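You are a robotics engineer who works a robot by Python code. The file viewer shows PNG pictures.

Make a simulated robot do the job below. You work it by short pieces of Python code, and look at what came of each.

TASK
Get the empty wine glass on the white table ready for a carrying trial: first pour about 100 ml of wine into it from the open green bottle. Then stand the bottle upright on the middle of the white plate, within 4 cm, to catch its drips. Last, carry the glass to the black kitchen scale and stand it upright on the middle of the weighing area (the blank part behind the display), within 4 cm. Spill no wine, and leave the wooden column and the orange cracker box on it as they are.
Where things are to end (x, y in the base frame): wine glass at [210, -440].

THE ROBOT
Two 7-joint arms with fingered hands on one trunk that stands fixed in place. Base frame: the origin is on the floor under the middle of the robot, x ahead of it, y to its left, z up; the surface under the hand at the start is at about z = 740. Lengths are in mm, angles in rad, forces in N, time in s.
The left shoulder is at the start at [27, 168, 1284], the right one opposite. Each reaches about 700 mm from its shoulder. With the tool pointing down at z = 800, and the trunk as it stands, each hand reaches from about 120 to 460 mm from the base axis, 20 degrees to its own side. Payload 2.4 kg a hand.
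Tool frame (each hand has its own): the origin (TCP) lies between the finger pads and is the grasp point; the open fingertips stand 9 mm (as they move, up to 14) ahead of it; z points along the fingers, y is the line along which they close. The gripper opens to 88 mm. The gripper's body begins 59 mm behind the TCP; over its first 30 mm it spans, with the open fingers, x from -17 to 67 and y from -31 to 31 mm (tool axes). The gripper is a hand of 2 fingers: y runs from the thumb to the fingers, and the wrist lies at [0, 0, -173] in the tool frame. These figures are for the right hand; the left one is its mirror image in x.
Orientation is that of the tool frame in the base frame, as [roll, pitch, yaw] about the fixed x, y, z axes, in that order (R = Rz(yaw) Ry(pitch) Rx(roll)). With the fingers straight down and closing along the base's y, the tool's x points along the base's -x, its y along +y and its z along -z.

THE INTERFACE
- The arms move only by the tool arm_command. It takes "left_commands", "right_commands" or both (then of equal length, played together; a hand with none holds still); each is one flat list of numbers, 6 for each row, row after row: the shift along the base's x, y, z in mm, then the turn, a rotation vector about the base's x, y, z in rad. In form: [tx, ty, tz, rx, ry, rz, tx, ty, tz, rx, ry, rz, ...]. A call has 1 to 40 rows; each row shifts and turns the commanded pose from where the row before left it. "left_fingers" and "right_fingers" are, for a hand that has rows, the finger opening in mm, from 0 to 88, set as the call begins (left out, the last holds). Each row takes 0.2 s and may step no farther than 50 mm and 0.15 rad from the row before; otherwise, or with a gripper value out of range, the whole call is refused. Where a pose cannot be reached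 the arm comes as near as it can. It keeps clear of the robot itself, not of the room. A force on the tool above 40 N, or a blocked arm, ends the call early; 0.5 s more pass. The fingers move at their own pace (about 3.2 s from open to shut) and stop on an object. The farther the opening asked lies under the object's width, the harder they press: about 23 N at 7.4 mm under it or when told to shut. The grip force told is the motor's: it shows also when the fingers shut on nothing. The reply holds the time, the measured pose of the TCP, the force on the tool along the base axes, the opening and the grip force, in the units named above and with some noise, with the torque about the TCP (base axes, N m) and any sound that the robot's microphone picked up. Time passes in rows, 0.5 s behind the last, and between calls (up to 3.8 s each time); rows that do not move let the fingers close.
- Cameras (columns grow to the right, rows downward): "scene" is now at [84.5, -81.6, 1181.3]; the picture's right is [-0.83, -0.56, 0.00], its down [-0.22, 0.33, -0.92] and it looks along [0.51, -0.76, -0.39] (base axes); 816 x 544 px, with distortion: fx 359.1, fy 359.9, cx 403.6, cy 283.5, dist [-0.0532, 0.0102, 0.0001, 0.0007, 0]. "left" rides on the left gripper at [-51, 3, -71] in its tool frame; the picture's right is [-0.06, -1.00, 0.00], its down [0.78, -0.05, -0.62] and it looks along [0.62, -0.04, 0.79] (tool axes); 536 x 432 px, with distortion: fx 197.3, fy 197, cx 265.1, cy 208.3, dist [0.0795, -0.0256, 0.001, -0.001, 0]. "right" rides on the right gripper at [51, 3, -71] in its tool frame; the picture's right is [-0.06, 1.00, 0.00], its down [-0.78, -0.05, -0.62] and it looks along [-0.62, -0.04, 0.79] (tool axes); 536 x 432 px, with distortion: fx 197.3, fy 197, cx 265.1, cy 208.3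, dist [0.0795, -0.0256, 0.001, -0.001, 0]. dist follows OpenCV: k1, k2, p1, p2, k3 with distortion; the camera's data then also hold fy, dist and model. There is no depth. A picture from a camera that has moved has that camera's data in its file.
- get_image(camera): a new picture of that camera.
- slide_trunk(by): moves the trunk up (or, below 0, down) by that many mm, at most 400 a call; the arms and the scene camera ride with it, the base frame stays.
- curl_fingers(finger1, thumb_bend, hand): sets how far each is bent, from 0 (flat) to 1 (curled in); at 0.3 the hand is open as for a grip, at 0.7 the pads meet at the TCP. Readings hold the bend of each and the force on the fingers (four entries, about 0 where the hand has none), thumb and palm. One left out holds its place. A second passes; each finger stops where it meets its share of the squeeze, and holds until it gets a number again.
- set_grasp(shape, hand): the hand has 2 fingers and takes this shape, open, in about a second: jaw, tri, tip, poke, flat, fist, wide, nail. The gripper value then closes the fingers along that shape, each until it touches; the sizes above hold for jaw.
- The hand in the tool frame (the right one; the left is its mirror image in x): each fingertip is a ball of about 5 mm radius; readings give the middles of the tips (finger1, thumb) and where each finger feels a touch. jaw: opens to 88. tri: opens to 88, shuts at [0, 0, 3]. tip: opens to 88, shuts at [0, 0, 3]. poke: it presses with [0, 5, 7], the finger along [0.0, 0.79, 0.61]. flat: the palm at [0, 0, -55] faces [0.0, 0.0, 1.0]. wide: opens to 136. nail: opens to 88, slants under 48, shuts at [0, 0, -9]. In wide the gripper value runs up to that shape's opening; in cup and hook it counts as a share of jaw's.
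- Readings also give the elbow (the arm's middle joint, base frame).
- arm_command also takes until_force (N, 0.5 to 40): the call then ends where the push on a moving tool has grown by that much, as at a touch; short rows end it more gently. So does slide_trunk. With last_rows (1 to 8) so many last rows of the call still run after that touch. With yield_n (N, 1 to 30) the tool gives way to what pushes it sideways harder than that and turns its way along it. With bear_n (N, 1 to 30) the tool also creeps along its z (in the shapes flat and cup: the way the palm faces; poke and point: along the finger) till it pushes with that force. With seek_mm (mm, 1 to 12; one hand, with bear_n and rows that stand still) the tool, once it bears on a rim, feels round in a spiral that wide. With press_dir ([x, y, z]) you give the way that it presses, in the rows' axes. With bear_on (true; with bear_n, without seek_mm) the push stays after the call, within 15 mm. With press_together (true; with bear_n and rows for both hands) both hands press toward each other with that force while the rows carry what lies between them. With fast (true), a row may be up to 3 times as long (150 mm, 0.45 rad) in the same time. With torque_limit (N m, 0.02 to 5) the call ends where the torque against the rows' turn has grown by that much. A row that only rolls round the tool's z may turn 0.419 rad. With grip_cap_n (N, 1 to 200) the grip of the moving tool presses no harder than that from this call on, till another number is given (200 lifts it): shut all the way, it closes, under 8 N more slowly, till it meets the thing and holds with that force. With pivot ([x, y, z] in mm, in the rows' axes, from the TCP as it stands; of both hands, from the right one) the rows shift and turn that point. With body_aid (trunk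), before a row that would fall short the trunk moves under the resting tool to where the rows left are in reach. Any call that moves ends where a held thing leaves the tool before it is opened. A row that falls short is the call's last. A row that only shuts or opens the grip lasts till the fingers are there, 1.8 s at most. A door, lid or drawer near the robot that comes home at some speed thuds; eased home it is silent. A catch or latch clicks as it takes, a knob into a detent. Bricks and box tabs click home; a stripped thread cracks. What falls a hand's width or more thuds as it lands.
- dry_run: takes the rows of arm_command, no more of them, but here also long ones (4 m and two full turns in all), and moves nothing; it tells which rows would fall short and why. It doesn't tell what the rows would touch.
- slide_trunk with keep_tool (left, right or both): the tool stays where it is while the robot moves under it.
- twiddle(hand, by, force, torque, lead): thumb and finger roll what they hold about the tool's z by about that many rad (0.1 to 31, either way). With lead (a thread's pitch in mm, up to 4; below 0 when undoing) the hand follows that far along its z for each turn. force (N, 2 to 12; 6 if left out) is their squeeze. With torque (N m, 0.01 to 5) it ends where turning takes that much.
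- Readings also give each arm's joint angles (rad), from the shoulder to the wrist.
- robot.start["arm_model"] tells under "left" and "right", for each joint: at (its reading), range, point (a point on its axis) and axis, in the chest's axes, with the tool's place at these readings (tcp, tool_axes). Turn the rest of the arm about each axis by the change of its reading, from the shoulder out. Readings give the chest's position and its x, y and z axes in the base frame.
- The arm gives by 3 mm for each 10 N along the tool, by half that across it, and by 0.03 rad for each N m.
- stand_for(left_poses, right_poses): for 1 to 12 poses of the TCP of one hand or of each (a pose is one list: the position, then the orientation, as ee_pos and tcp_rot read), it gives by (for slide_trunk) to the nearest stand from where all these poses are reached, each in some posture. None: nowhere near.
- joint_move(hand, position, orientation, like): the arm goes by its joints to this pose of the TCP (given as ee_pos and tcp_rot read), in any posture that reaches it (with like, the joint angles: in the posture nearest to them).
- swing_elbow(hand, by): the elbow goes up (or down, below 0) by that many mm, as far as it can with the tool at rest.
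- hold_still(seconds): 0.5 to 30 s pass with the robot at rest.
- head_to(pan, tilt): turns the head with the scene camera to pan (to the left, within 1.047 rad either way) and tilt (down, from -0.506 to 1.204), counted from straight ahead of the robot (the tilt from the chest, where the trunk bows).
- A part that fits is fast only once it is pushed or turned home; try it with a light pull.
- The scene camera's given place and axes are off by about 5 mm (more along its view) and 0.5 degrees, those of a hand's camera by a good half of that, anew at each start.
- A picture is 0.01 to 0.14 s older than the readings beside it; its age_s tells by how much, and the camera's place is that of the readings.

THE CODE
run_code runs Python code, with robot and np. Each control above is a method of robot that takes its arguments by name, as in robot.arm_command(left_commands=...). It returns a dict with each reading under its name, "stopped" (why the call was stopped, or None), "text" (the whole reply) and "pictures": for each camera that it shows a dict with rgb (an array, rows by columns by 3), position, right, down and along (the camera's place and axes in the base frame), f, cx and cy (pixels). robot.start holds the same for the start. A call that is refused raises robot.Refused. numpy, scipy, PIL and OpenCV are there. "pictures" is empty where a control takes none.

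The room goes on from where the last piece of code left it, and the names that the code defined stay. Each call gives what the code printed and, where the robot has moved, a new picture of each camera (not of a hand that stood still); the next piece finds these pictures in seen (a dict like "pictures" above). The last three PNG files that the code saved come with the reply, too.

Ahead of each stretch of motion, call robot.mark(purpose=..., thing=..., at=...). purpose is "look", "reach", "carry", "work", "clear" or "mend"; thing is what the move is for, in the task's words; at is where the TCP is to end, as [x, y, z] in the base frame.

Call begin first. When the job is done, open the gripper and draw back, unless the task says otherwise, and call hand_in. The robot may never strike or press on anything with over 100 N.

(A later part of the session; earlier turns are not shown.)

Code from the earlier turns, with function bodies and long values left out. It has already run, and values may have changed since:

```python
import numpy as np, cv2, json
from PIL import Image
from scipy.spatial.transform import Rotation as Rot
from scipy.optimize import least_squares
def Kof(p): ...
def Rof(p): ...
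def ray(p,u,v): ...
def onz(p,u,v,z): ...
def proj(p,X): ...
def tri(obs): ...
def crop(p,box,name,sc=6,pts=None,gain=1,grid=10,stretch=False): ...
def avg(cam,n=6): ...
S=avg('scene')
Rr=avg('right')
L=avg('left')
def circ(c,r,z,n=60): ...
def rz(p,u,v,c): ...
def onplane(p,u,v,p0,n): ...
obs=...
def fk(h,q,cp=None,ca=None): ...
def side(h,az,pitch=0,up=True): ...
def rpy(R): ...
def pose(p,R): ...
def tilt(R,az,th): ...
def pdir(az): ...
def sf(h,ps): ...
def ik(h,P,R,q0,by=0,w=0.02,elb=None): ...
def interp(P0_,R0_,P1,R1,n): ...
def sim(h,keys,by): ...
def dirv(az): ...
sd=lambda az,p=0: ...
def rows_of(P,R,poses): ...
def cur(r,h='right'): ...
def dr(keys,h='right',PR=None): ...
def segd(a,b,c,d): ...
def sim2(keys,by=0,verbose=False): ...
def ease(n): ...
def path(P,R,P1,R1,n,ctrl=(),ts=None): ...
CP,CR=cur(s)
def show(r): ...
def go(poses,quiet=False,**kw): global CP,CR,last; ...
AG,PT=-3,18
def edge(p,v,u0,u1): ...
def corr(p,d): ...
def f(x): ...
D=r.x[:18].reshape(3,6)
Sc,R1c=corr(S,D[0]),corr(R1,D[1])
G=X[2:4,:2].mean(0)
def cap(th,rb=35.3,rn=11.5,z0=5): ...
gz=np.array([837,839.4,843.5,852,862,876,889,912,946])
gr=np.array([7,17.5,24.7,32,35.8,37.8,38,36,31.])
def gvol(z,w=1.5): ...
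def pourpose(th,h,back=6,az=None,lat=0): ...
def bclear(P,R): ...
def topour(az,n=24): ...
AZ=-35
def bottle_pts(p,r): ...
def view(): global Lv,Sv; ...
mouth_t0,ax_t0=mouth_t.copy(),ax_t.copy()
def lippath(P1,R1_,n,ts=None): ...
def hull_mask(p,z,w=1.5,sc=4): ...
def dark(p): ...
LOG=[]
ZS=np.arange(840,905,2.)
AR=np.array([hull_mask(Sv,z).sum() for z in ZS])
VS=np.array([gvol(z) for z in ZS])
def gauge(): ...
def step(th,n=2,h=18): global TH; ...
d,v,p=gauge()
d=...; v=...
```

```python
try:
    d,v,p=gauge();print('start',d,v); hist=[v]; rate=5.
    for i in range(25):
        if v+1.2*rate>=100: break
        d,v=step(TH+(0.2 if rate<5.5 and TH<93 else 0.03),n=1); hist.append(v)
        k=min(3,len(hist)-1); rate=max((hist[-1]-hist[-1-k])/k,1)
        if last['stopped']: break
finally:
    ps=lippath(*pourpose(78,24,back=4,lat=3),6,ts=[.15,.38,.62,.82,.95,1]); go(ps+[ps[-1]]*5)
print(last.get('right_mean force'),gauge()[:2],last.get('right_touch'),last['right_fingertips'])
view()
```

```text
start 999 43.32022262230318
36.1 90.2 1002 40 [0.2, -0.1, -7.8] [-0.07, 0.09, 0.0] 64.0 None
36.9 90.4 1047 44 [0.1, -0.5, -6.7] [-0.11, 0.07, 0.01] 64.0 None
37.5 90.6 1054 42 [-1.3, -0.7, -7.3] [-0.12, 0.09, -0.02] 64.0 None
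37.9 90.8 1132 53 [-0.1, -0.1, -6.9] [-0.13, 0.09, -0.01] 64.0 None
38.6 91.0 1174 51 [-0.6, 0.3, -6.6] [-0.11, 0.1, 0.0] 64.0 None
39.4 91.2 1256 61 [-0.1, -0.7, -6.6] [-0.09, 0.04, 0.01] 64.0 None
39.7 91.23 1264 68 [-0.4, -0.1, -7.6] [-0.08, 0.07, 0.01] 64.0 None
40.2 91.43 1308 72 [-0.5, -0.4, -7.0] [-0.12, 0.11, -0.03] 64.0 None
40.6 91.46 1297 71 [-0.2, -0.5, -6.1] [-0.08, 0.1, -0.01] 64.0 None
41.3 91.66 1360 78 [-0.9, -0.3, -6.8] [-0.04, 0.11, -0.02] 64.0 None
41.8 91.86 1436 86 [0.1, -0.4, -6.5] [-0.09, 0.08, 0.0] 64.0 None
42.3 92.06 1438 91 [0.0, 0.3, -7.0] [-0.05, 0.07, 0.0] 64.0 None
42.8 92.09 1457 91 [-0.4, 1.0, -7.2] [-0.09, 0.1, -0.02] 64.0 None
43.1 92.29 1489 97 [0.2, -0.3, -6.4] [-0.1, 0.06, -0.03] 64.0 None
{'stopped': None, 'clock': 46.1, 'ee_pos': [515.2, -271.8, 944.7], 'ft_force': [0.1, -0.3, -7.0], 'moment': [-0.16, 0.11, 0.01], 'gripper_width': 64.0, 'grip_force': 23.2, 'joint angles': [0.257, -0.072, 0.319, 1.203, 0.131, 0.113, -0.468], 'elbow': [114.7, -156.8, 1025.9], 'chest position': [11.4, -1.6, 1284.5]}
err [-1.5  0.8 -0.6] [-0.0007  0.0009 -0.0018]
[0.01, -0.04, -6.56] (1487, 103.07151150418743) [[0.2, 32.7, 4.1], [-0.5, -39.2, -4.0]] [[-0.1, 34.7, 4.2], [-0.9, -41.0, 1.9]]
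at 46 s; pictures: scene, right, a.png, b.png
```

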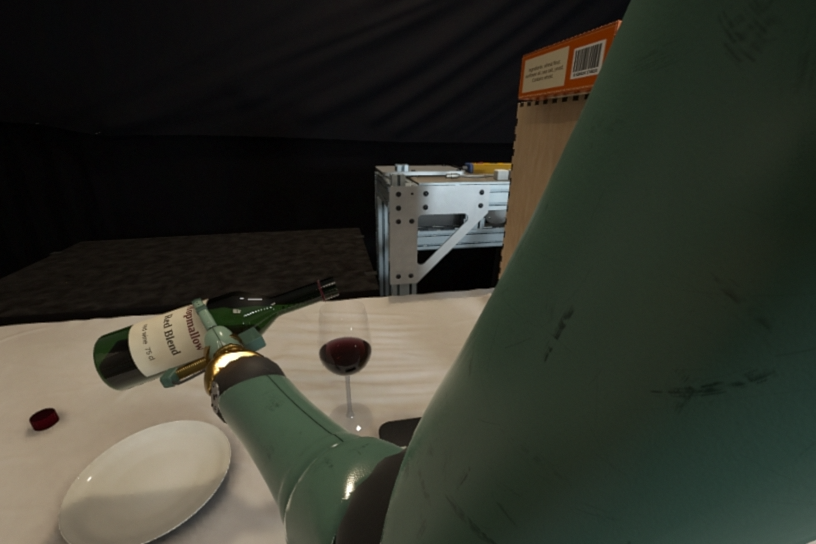

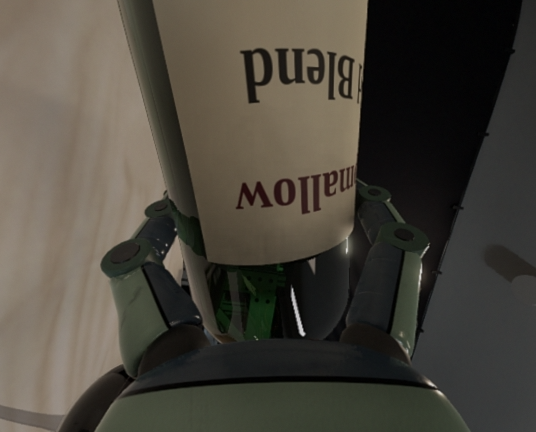

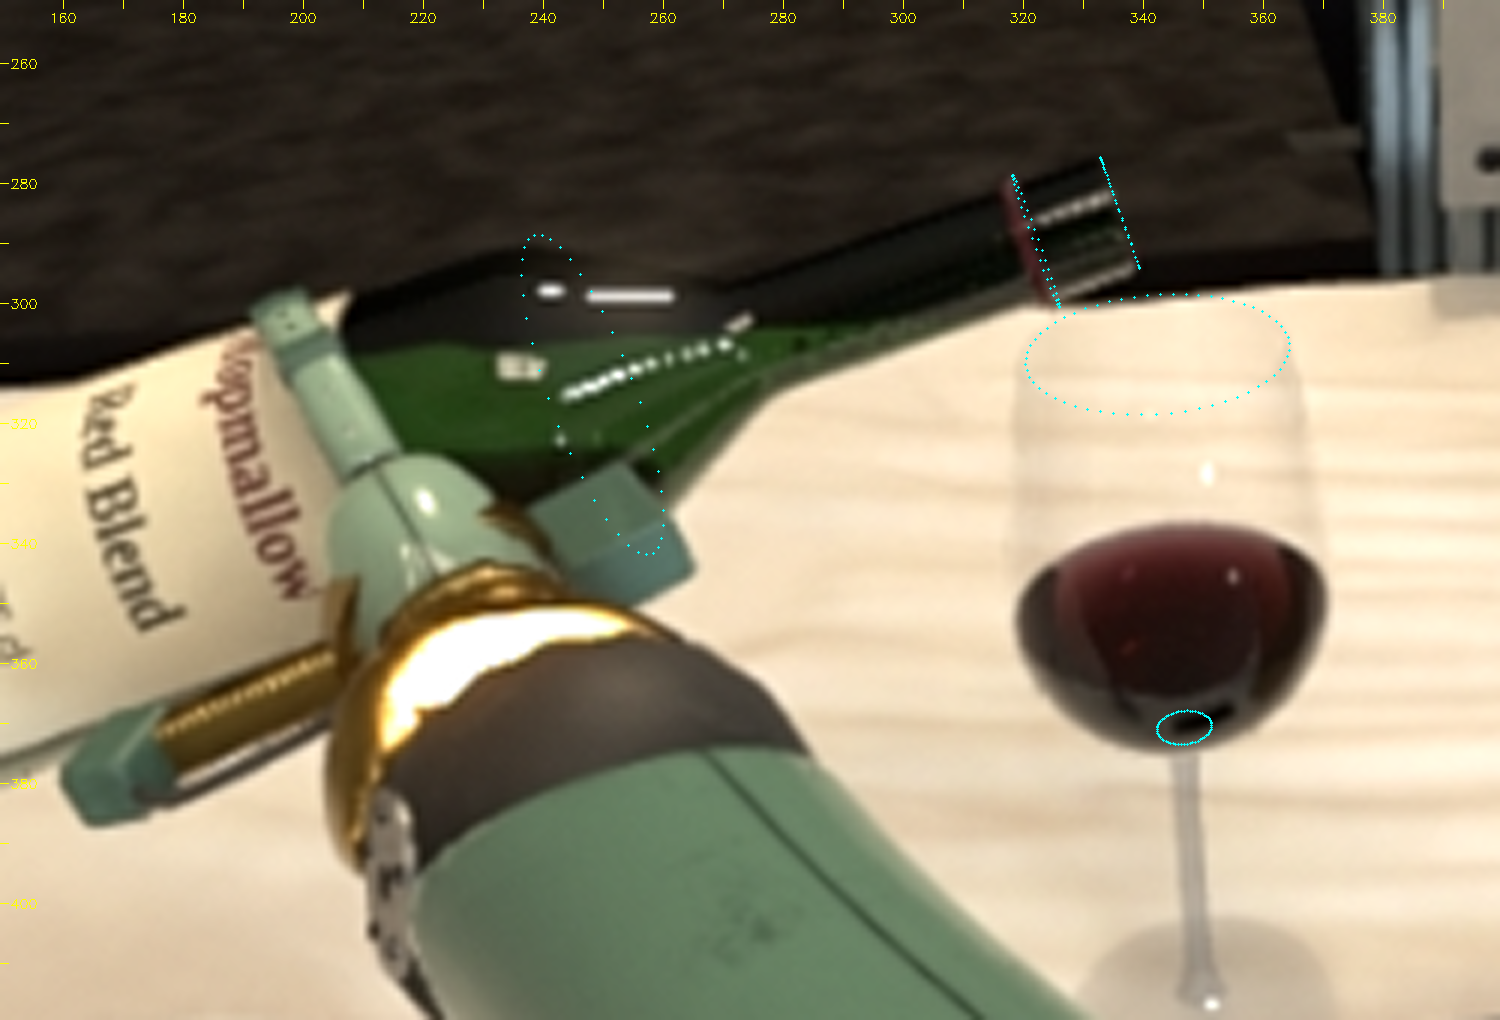

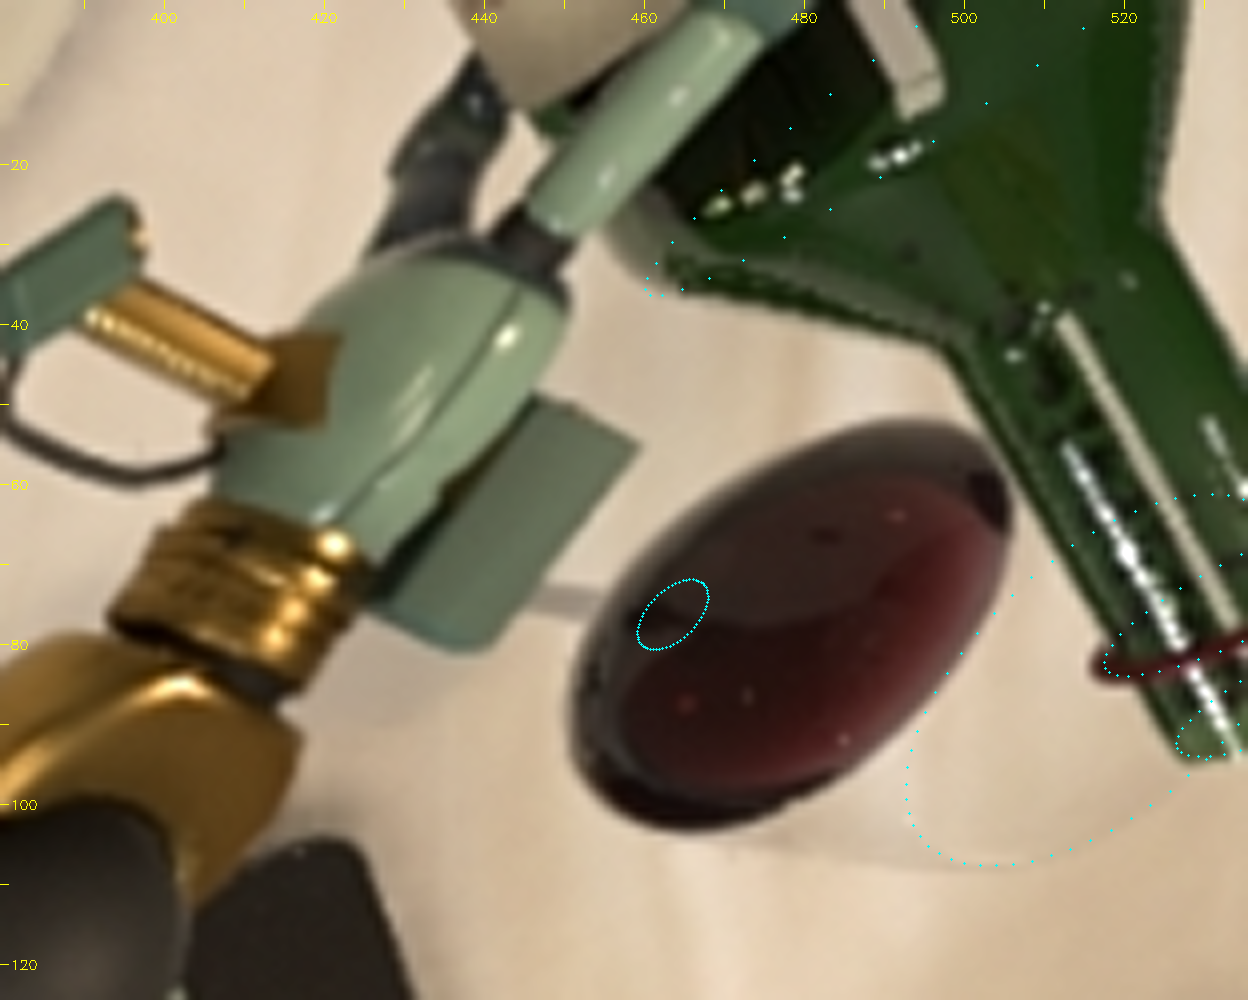

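```python
Rc_,Lc=corr(Rr,D[1]),corr(L,D[2])
mp={id(S):Sc,id(Rr):Rc_,id(L):Lc}
f=lambda q:[np.linalg.norm(onz(mp[id(p)],u,v,q[2])[:2]-q[:2])-q[3] for p,u,v in obs]
r=least_squares(f,[550,-160,760,100]);print('plate',r.x.round(1),np.round(r.fun,1)); PL=r.x[:2]; PLZ,PLR=r.x[2:]
print([round(gauge()[1]) for i in range(3)])
AP=-5;PT2=20.5;Rp=sd(AP,PT2); cen_t=mouth_t0-171*ax_t0
P1=np.array([*PL,895.])-Rp@cen_t+[2,0,0]
ps=[]
for t in ease(22):
    a=AZ+(AP-AZ)*t; ps.append((CP+(P1-CP)*t+[0,0,10*np.sin(np.pi*t)],tilt(sd(a,PT+(PT2-PT)*t),a,78*(1-t))))
cl=[round(bclear(*p)) for p in ps];t=dr(ps+[(P1-[0,0,32],Rp)],PR=(CP,CR));print(cl,t,P1)
if t.startswith('every') and min(cl)>10:
    robot.mark(purpose='carry',thing='green bottle',at=(P1-[0,0,22]).tolist())
    go(ps+[ps[-1]]*2);print(last.get('right_mean force'),last.get('right_touch'),last['right_fingertips'])
    Sv=corr(avg('scene',4),D[0]);Lv=corr(avg('left',2),D[2]);Rv=corr(avg('right',3),D[1]);p,r=cur(last)
    X=np.vstack([bottle_pts(p,r),circ(PL,PLR,PLZ),circ(PL,37.5,746)])
    crop(Sv,(40,230,260,544),'a.png',4,gain=1.6,pts=proj(Sv,X))
```

```text
plate [ 544.1 -160.8  760.3   99.5] [-0.4  0.2  0.1  0.2  1.6 -0.  -0.6  2.1 -1.  -0.4  0.7 -0.1  0.3  1.6 -0.1 -1.3 -1.4  1.2  0.5  0.8  0.5 -0.  -1.4 -1.2 -1.1 -0.7]
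[103, 103, 103]
[17, 20, 24, 31, 40, 51, 65, 79, 95, 112, 129, 142, 152, 162, 171, 180, 189, 195, 199, 202, 204, 204] every row is in reach [ 543.15291951 -159.66566096  895.22991372]
{'stopped': None, 'clock': 51.1, 'ee_pos': [541.7, -158.8, 895.8], 'ft_force': [0.1, 0.0, -6.8], 'moment': [0.03, 0.05, 0.02], 'gripper_width': 63.8, 'grip_force': 22.7, 'joint angles': [0.349, -0.105, 0.087, 1.04, -0.555, -0.154, -1.129], 'elbow': [138.7, -143.7, 1041.9], 'chest position': [11.5, -1.2, 1285.0]}
err [-1.5  0.9  0.6] [-0.0015  0.0011 -0.0026]
[-0.07, 0.19, -6.48] [[0.3, 34.3, 4.6], [0.4, -37.4, -2.8]] [[-0.1, 36.7, 4.1], [0.8, -40.1, 2.0]]
at 51 s; pictures: scene, right, a.png
```

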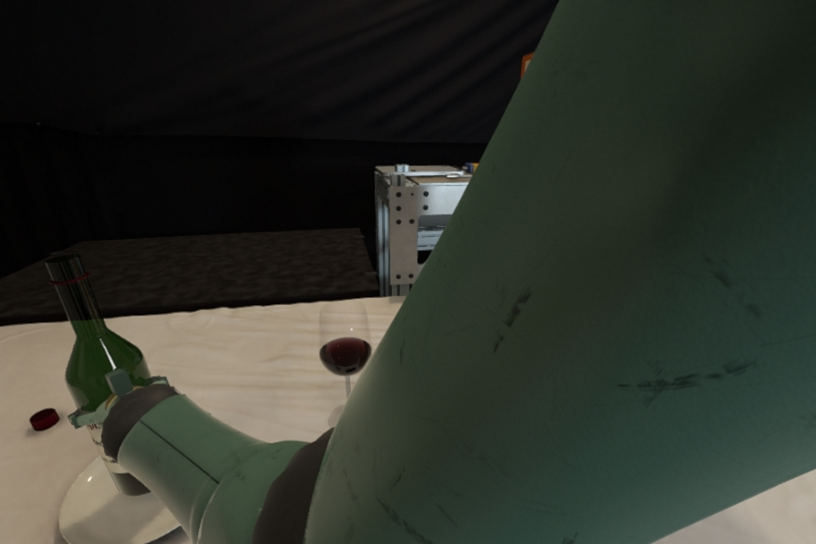

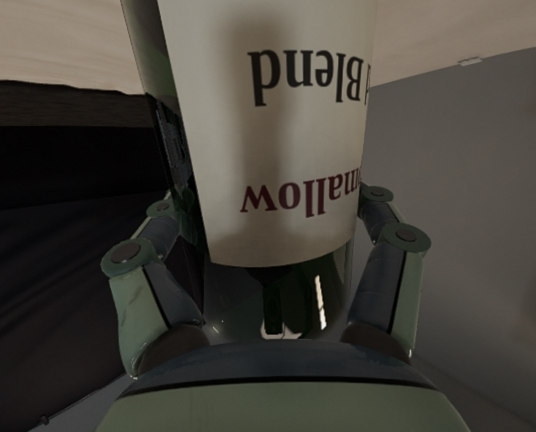

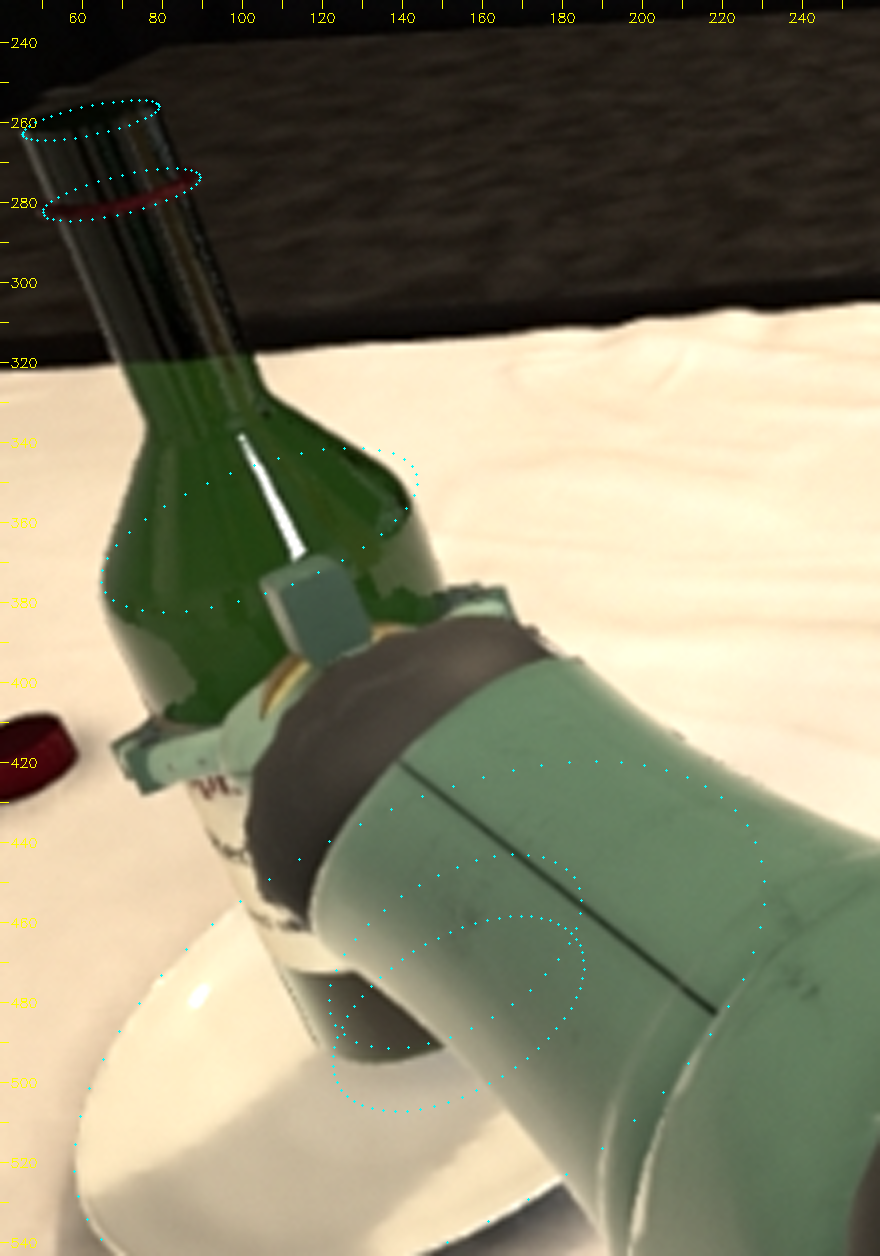

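```python
dz=np.cumsum([3,4,4,3,2]+[1.3]*12)
ps=[(CP+[1*min(1,z/14),-1*min(1,z/14),-z],CR) for z in dz]
go(ps,until_force=4.0); print(last['text'][:300]); print(last.get('right_touch'))
```

```text
{'stopped': "stopped in row 11 (right hand): the force on the tool changed by as much as was asked; the commanded pose now lies on the row's line, as far along as the tool got", 'clock': 53.9, 'ee_pos': [543.3, -158.7, 875.2], 'ft_force': [-0.4, -0.2, -4.9], 'moment': [-0.03, -0.01, -0.02], 'gripper_width': 63.8, 'grip_force': 23.1, 'joint angles': [0.412, -0.164, 0.248, 0.873, -0.665, -0.01, -1.164], 'elbow': [151.8, -130.5, 1046.2], 'chest position': [11.4, -1.2, 1285.0]}
err [0. 0. 0.] [0. 0. 0.]
clock: 53.9
left_ee_pos: [382.9, -33.7, 1236.4]
left_tcp_rot: [-3.141, -0.004, 3.142]
left_ft_force: [-0.1, 0.2, 0.5]
left_moment: [0.0, 0.02, -0.02]
left_gripper_width: 88.0
left_grip_force: 0.1
left_shape: jaw
left_bend: [0.3, 0.3]
left_finger forces: [0.0, 0.1, 0.1, 0.0, 0.0, 0.0]
left_fingertips
[[-0.2, 34.4, 4.3], [0.0, -38.2, -2.5]]
at 54 s; pictures: scene, right
```

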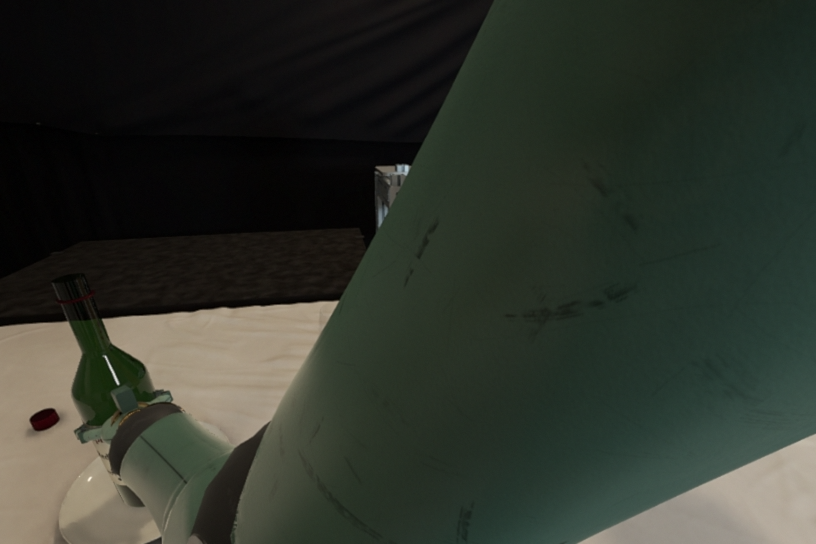

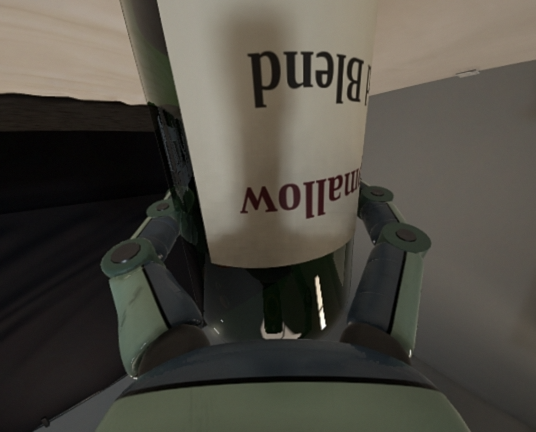

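```python
q=(CP-[0,0,1.3],CR)
go([(CP-[0,0,.7],CR),q,q,q]); print(last.get('right_mean force'))
if last['right_ft_force'][2]>-3.2:
    robot.mark(purpose='clear',thing='green bottle',at=(CP-75*CR[:,2]).tolist())
    go([(CP,CR)]*4,right_fingers=88); print(last.get('right_touch'),last['right_fingertips'],last['right_finger forces'])
```

```text
{'stopped': None, 'clock': 54.8, 'ee_pos': [542.2, -158.1, 873.8], 'ft_force': [-1.2, 0.1, -1.5], 'moment': [0.0, -0.03, 0.0], 'gripper_width': 63.8, 'grip_force': 23.4, 'joint angles': [0.414, -0.164, 0.255, 0.864, -0.667, 0.0, -1.166], 'elbow': [151.8, -130.5, 1046.2], 'chest position': [10.8, -0.7, 1284.7]}
err [-1.1  0.6 -0.1] [ 0.0011 -0.0031  0.0017]
[-0.6, 0.11, -2.05]
{'stopped': None, 'clock': 57.6, 'ee_pos': [541.5, -158.3, 873.2], 'ft_force': [0.2, -0.1, -0.3], 'moment': [0.01, 0.05, -0.01], 'gripper_width': 87.8, 'grip_force': 0.0, 'joint angles': [0.408, -0.161, 0.246, 0.874, -0.663, -0.009, -1.161], 'elbow': [153.3, -134.2, 1045.7], 'chest position': [10.8, -0.6, 1284.6]}
err [-1.8  0.4 -0.7] [ 0.0005 -0.0021  0.0009]
None [[-0.3, 49.0, 4.3], [-0.6, -49.9, 3.0]] [0.0, 0.1, 0.1, 0.0, 0.1, 0.0]
at 58 s; pictures: scene, right
```

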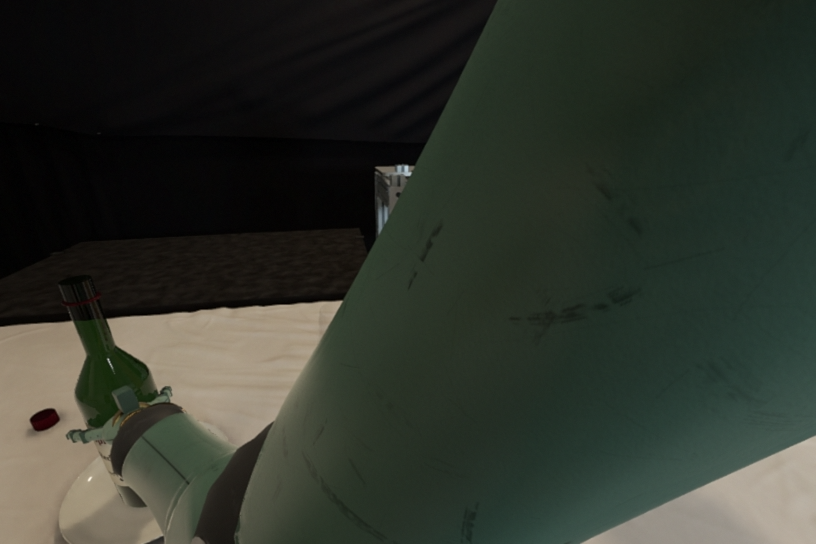

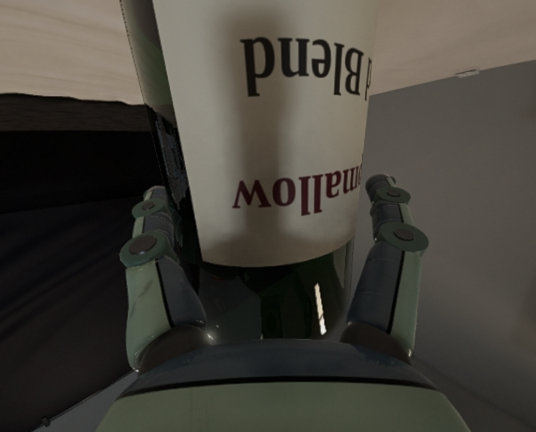

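```python
Sv=corr(avg('scene',3),D[0]);Rv=corr(avg('right',3),D[1])
print('ring',onz(Sv,81.5,300,1017.8+6))
e=[(edge(Rv,v,u-5,u+5),v) for v,u in [(10,123),(60,134),(20,376),(70,373)]];print(e,[rz(Rv,u,v,PL) for u,v in e])
fing=np.array([[0,sg*y,z] for sg in (1,-1) for y,z in [(49,3),(48,-4),(46.4,-12.5),(42,-22),(37.3,-33),(30,-46)]])
def fclear(P,R,c,rad=37.7): return (np.linalg.norm((P+fing@R.T)[:,:2]-c,axis=1)-rad-5.5).min()
Bp=least_squares(lambda c:[abs(np.cross(ray(Rv,u,v)[1][:2]/np.linalg.norm(ray(Rv,u,v)[1][:2]),c-Rv['position'][:2]))-37.5 for u,v in e],PL).x;print('bottle',Bp,Bp-PL)
def toglass(az,pt,n=18):
    Rgl=sd(az,pt);Pgl=np.array([*G,884.]);Pp=Pgl-80*Rgl[:,2]
    c1=CP-110*CR[:,2]-2*CR[:,1];c2=CP-190*CR[:,2]+2*CR[:,1]-[0,0,25]
    ps=path(CP,CR,Pp,Rgl,n,ctrl=[c1,c2]);rv=Rot.from_matrix(Rgl@CR.T).as_rotvec()
    return [(p,Rot.from_rotvec(rv*np.clip((t-.15)/.85,0,1)**1.3).as_matrix()@CR) for (p,_),t in zip(ps,ease(n))],Pgl,Rgl
for az,pt in [(-35,18),(-35,22),(-42,20)]:
  ps,Pgl,Rgl=toglass(az,pt)
  print([round(fclear(*p,Bp),1) for p in ps[:7]],round(min(fclear(*p,G) for p in ps)),np.round(np.linalg.norm(np.reshape(rows_of(CP,CR,ps),(-1,6))[:,:3],axis=1)))
  for a2 in [-35,-45,-55,-65]:
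    R2_=sd(a2,pt);Q=np.array([210,-440,903.])
    print(az,pt,a2,dr(ps+[(Pgl,Rgl),(Pgl+[0,0,50],Rgl),(Q+[0,0,25],R2_),(Q-[0,0,8],R2_),(Q-60*R2_[:,2]+[0,0,20],R2_),(Q-70*R2_[:,2]+[0,0,100],R2_)],PR=(CP,CR)))
```

```text
ring [ 534.55955143 -157.87372499 1023.8       ]
[(120.73407109322602, 10), (132.65483319076134, 60), (376.7206896551724, 20), (368.5083876980429, 70)] [(-37.8, 816.5), (-37.8, 827.9), (40.4, 822.9), (39.6, 834.3)]
bottle [ 541.11371876 -159.13754152] [-2.96219987  1.62896148]
[np.float64(3.3), np.float64(5.7), np.float64(8.6), np.float64(15.4), np.float64(25.5), np.float64(37.5), np.float64(50.1)] 44 [ 3.  8. 13. 16. 18. 19. 20. 20. 20. 22. 24. 27. 29. 30. 29. 24. 16.  6.]
-35 18 -35 every row is in reach
-35 18 -45 every row is in reach
-35 18 -55 every row is in reach
-35 18 -65 every row is in reach
[np.float64(3.3), np.float64(5.7), np.float64(8.6), np.float64(15.4), np.float64(25.5), np.float64(37.5), np.float64(50.0)] 43 [ 3.  8. 13. 16. 18. 19. 20. 20. 20. 22. 24. 27. 29. 30. 29. 24. 16.  6.]
-35 22 -35 every row is in reach
-35 22 -45 every row is in reach
-35 22 -55 every row is in reach
-35 22 -65 every row is in reach
[np.float64(3.3), np.float64(5.7), np.float64(8.6), np.float64(15.4), np.float64(25.4), np.float64(37.1), np.float64(49.2)] 44 [ 3.  8. 13. 16. 18. 19. 20. 20. 20. 21. 23. 26. 28. 29. 28. 23. 16.  6.]
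-42 20 -35 every row is in reach
-42 20 -45 every row is in reach
-42 20 -55 every row is in reach
-42 20 -65 every row is in reach
at 58 s; pictures: scene
```

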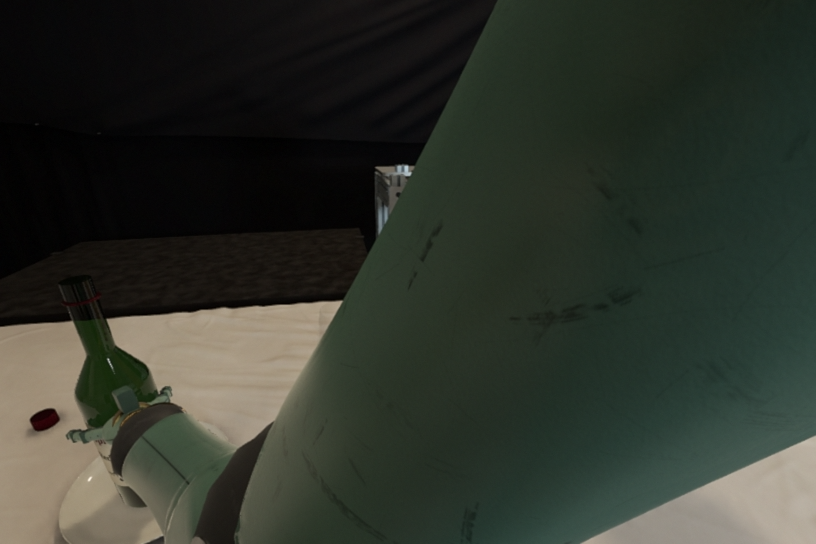

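```python
ps,Pgl,Rgl=toglass(-35,20,17)
t=dr(ps+[(Pgl,Rgl)],PR=(CP,CR));print(t)
if t.startswith('every'):
    robot.mark(purpose='reach',thing='wine glass',at=Pgl.tolist())
    go(ps)
    Sv=corr(avg('scene',3),D[0]);Rv=corr(avg('right',4),D[1]);Lv=corr(avg('left',2),D[2])
    X=np.vstack([circ(G,r_,z_,70) for z_,r_ in zip(gz,gr)])
    crop(Rv,(170,20,370,240),'a.png',6,gain=2.0,pts=proj(Rv,X))
    crop(Rv,(170,20,370,240),'b.png',6,gain=3.0)
```

```text
every row is in reach
{'stopped': None, 'clock': 62.4, 'ee_pos': [348.7, -365.4, 910.9], 'ft_force': [0.1, 0.2, -0.2], 'moment': [0.05, 0.0, -0.02], 'gripper_width': 87.8, 'grip_force': 0.1, 'joint angles': [-0.25, 0.065, 0.319, 1.735, -0.67, -0.4, -0.689], 'elbow': [-24.0, -194.9, 1016.6], 'chest position': [9.7, -0.7, 1285.0]}
err [ 0.8  0.1 -0.5] [-0.0017 -0.0016  0.0018]
at 62 s; pictures: scene, right, a.png, b.png
```

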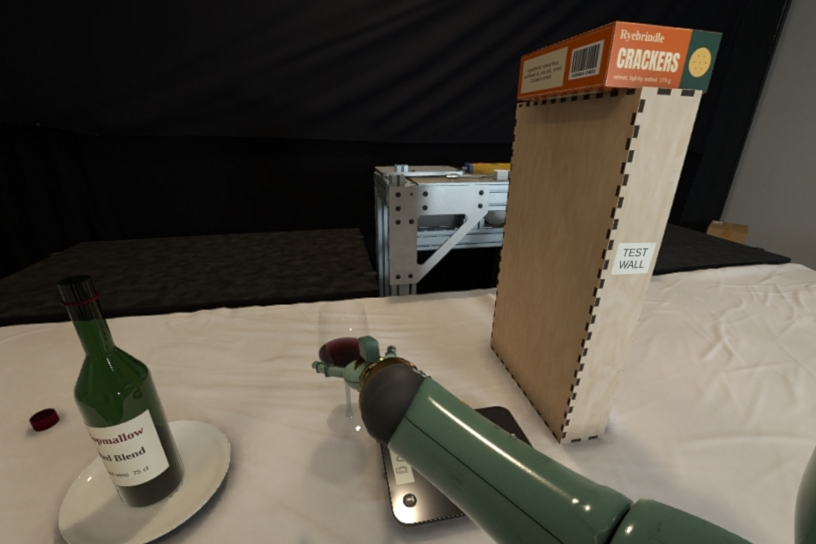

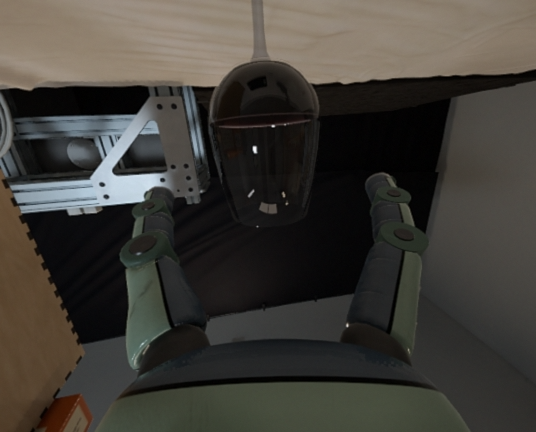

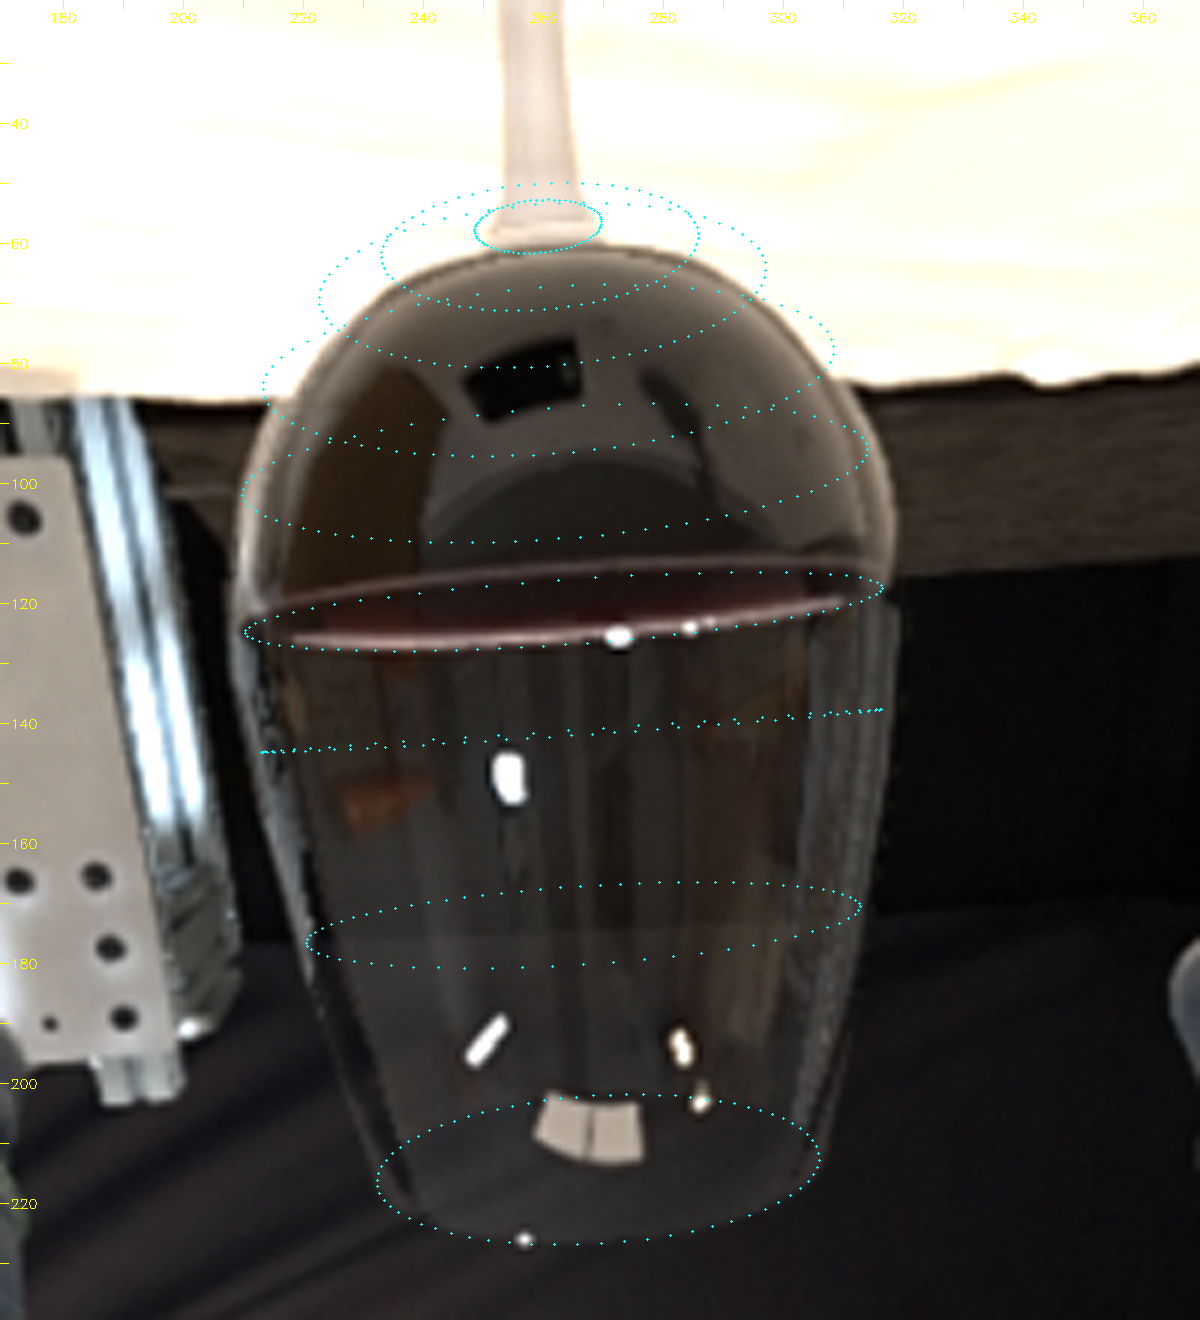

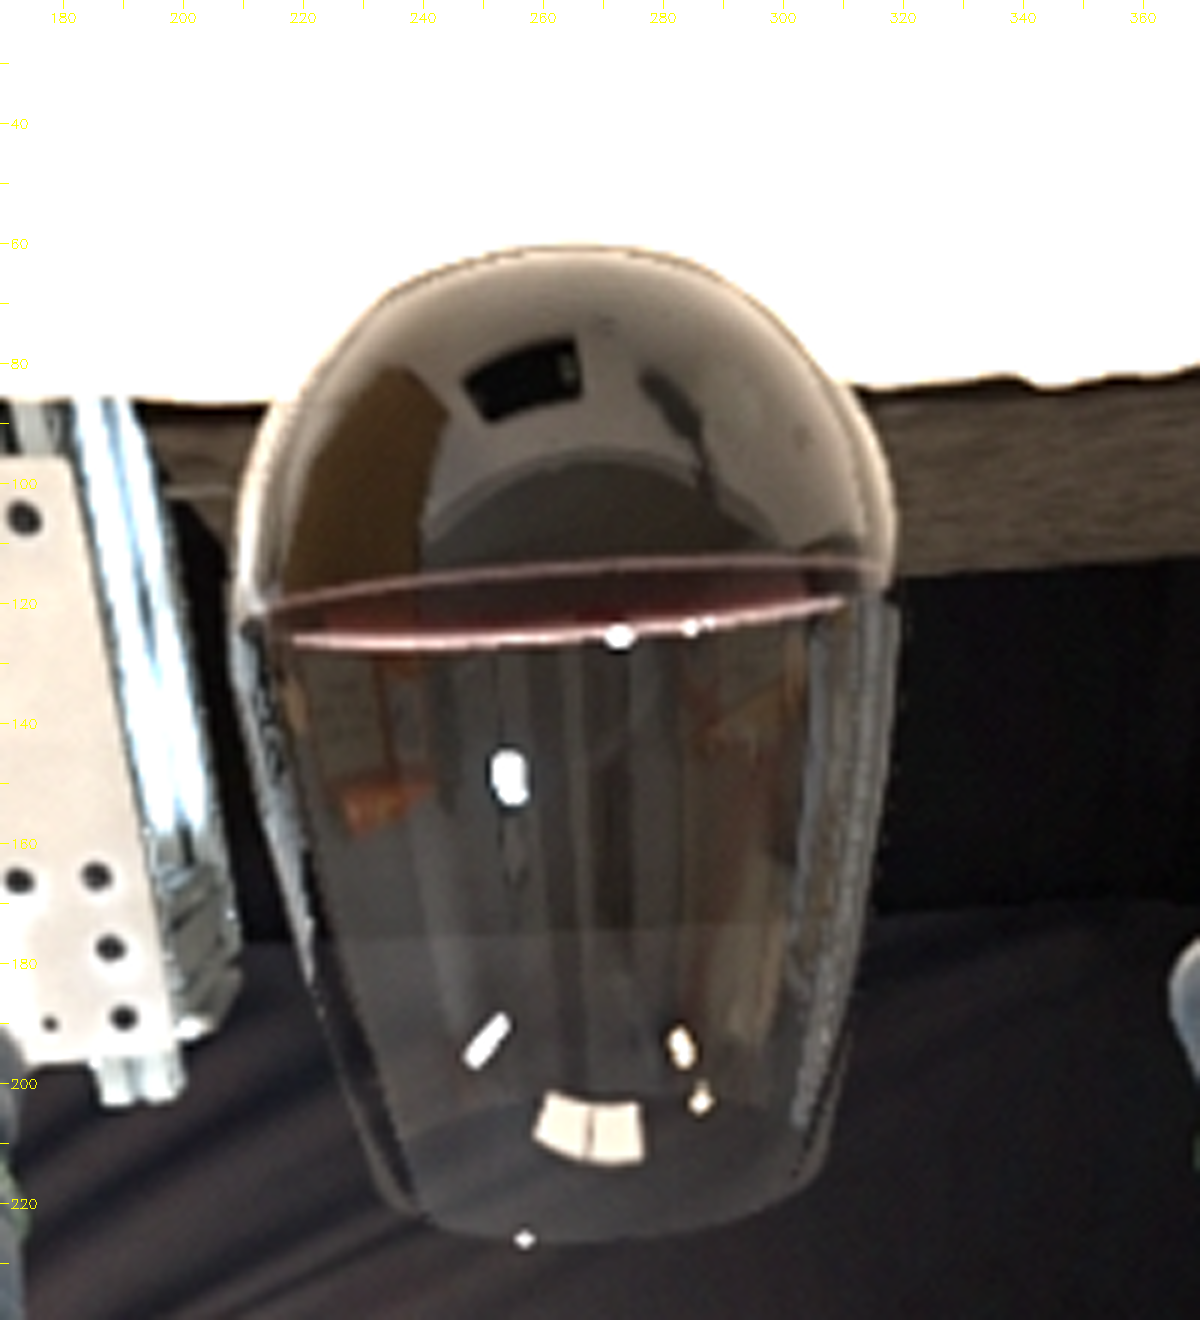

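```python
Pgl=np.array([*(G-3*dirv(-35)-0.3*pdir(-35)),883.])
go(path(CP,CR,Pgl,Rgl,8))
p,r=cur(last);print(r.T@(np.array([*G,882])-p),last['right_finger forces'])
if not last['stopped'] and max(last['right_finger forces'])<0.6 and abs((r.T@(Pgl-p))[1])<2:
    go([(CP,CR)]*5,right_fingers=58,grip_cap_n=10)
    print(last.get('right_mean force'),last.get('right_touch'),last['right_fingertips'],last['right_finger forces'])
```

```text
{'stopped': None, 'clock': 64.3, 'ee_pos': [406.5, -405.8, 883.8], 'ft_force': [-0.1, -0.7, -0.1], 'moment': [0.02, -0.03, -0.02], 'gripper_width': 87.8, 'grip_force': 0.1, 'joint angles': [0.024, 0.134, 0.382, 1.332, -0.74, -0.248, -0.649], 'elbow': [54.6, -213.2, 1017.7], 'chest position': [10.5, -0.8, 1283.6]}
err [-0.7  0.9  0.8] [-0.0017 -0.0016  0.0018]
[ 0.29623172 -0.59621464  4.47716575] [0.1, 0.0, 0.0, 0.0, 0.0, 0.0]
{'stopped': None, 'clock': 65.9, 'ee_pos': [406.3, -406.0, 884.0], 'ft_force': [-1.1, -0.5, -0.5], 'moment': [0.02, 0.0, 0.01], 'gripper_width': 75.7, 'grip_force': 10.5, 'joint angles': [0.024, 0.134, 0.38, 1.333, -0.74, -0.25, -0.649], 'elbow': [51.7, -213.5, 1016.2], 'chest position': [10.3, -0.9, 1283.6]}
err [-0.9  0.7  1. ] [-0.0017 -0.0016  0.0018]
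[-0.13, -0.21, 0.39] [[0.1, 39.2, 4.1], [-0.3, -40.6, 0.1]] [[0.0, 40.5, 3.1], [-0.3, -43.3, 4.5]] [9.6, 0.0, 0.0, 0.0, 10.3, 0.1]
at 66 s; pictures: scene, right
```

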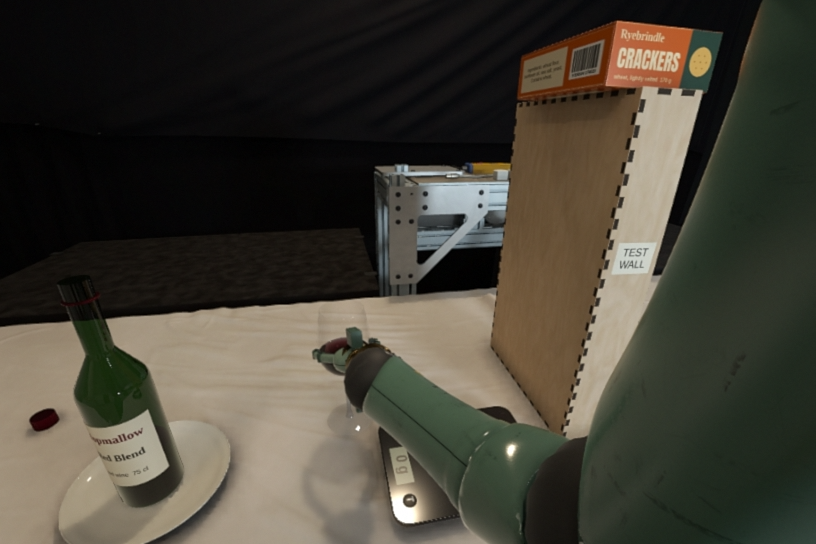

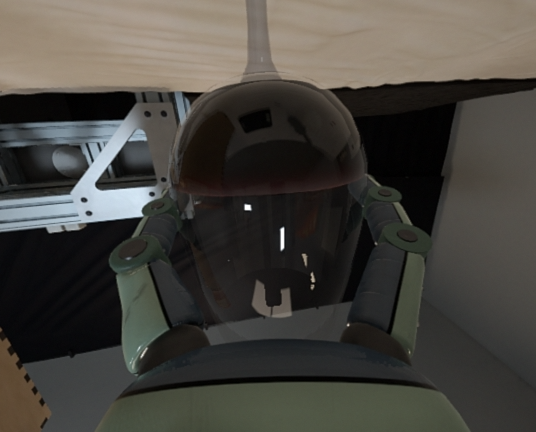

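```python
Pm,Rm=cur(last); g_t=Rm.T@(np.array([*G,884.])-Pm); Ia=avg('right',2)
R2_=sd(-55,20); Q=np.array([210,-440,884.+20])-R2_@g_t
up=path(CP,CR,CP+[0,0,48],CR,7); car=path(*up[-1],Q+[0,0,11],R2_,18,ctrl=[Q+[0,0,34]])
t=dr(up+car+[(Q-[0,0,8],R2_),(Q-60*R2_[:,2]+[0,0,20],R2_)],PR=(CP,CR));print(t,Q)
if t.startswith('every'):
    robot.mark(purpose='carry',thing='wine glass',at=Q.tolist())
    go(up); Ib=robot.get_image(camera='right')['pictures']['right']; print(last.get('right_touch'))
    ok=not last['stopped'] and abs(last['right_gripper_width']-75.7)<1.5 and last['right_ft_force'][2]<-1
    if ok:
        go(car+[car[-1]]*2); print(last.get('right_mean force'),last.get('right_touch'))
    Sv=corr(avg('scene',3),D[0]);Rv=corr(avg('right',2),D[1]);Lv=corr(avg('left',3),D[2]);p,r=cur(last);c=p+r@g_t;print(c)
    X=np.vstack([circ(c,r_,z_+c[2]-884,50) for z_,r_ in [(741,37),(746.7,4),(837,7),(874.5,37.5),(946,31.5)]])
    crop(Sv,(370,250,600,544),'a.png',4,gain=1.6,pts=proj(Sv,X));crop(Lv,(350,110,536,240),'b.png',7,gain=1.8,pts=proj(Lv,X))
    Image.fromarray(np.hstack([Ia['rgb'],Ib['rgb'],Rv['rgb']]).clip(0,255).astype(np.uint8)).save('c.png')
```

```text
every row is in reach [ 207.87527622 -436.40988947  904.00961441]
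{'stopped': None, 'clock': 67.7, 'ee_pos': [405.7, -407.4, 930.1], 'ft_force': [0.1, 0.2, -3.0], 'moment': [0.04, 0.04, 0.0], 'gripper_width': 75.6, 'grip_force': 9.7, 'joint angles': [-0.061, 0.257, 0.264, 1.564, -0.527, -0.469, -0.707], 'elbow': [29.3, -241.7, 1020.4], 'chest position': [10.6, -1.2, 1283.6]}
err [-1.5 -0.7 -0.9] [-0.0017 -0.0003  0.0019]
[[0.0, 39.2, 4.4], [0.6, -38.9, -1.4]]
{'stopped': None, 'clock': 72.2, 'ee_pos': [206.7, -437.8, 914.6], 'ft_force': [-0.5, 0.0, -2.5], 'moment': [0.01, -0.02, -0.02], 'gripper_width': 75.5, 'grip_force': 10.1, 'joint angles': [-0.468, -0.112, 0.63, 1.901, -0.73, -0.372, -0.564], 'elbow': [-81.9, -154.1, 1039.9], 'chest position': [8.8, -1.4, 1284.5]}
err [-1.2 -1.4 -0.4] [-0.0025  0.0014  0.0062]
[0.3, -0.19, -2.25] [[0.0, 38.7, 3.3], [0.3, -39.4, -1.5]]
[ 208.84693976 -441.37688061  914.59652946]
at 72 s; pictures: scene, right, a.png, b.png, c.png
```

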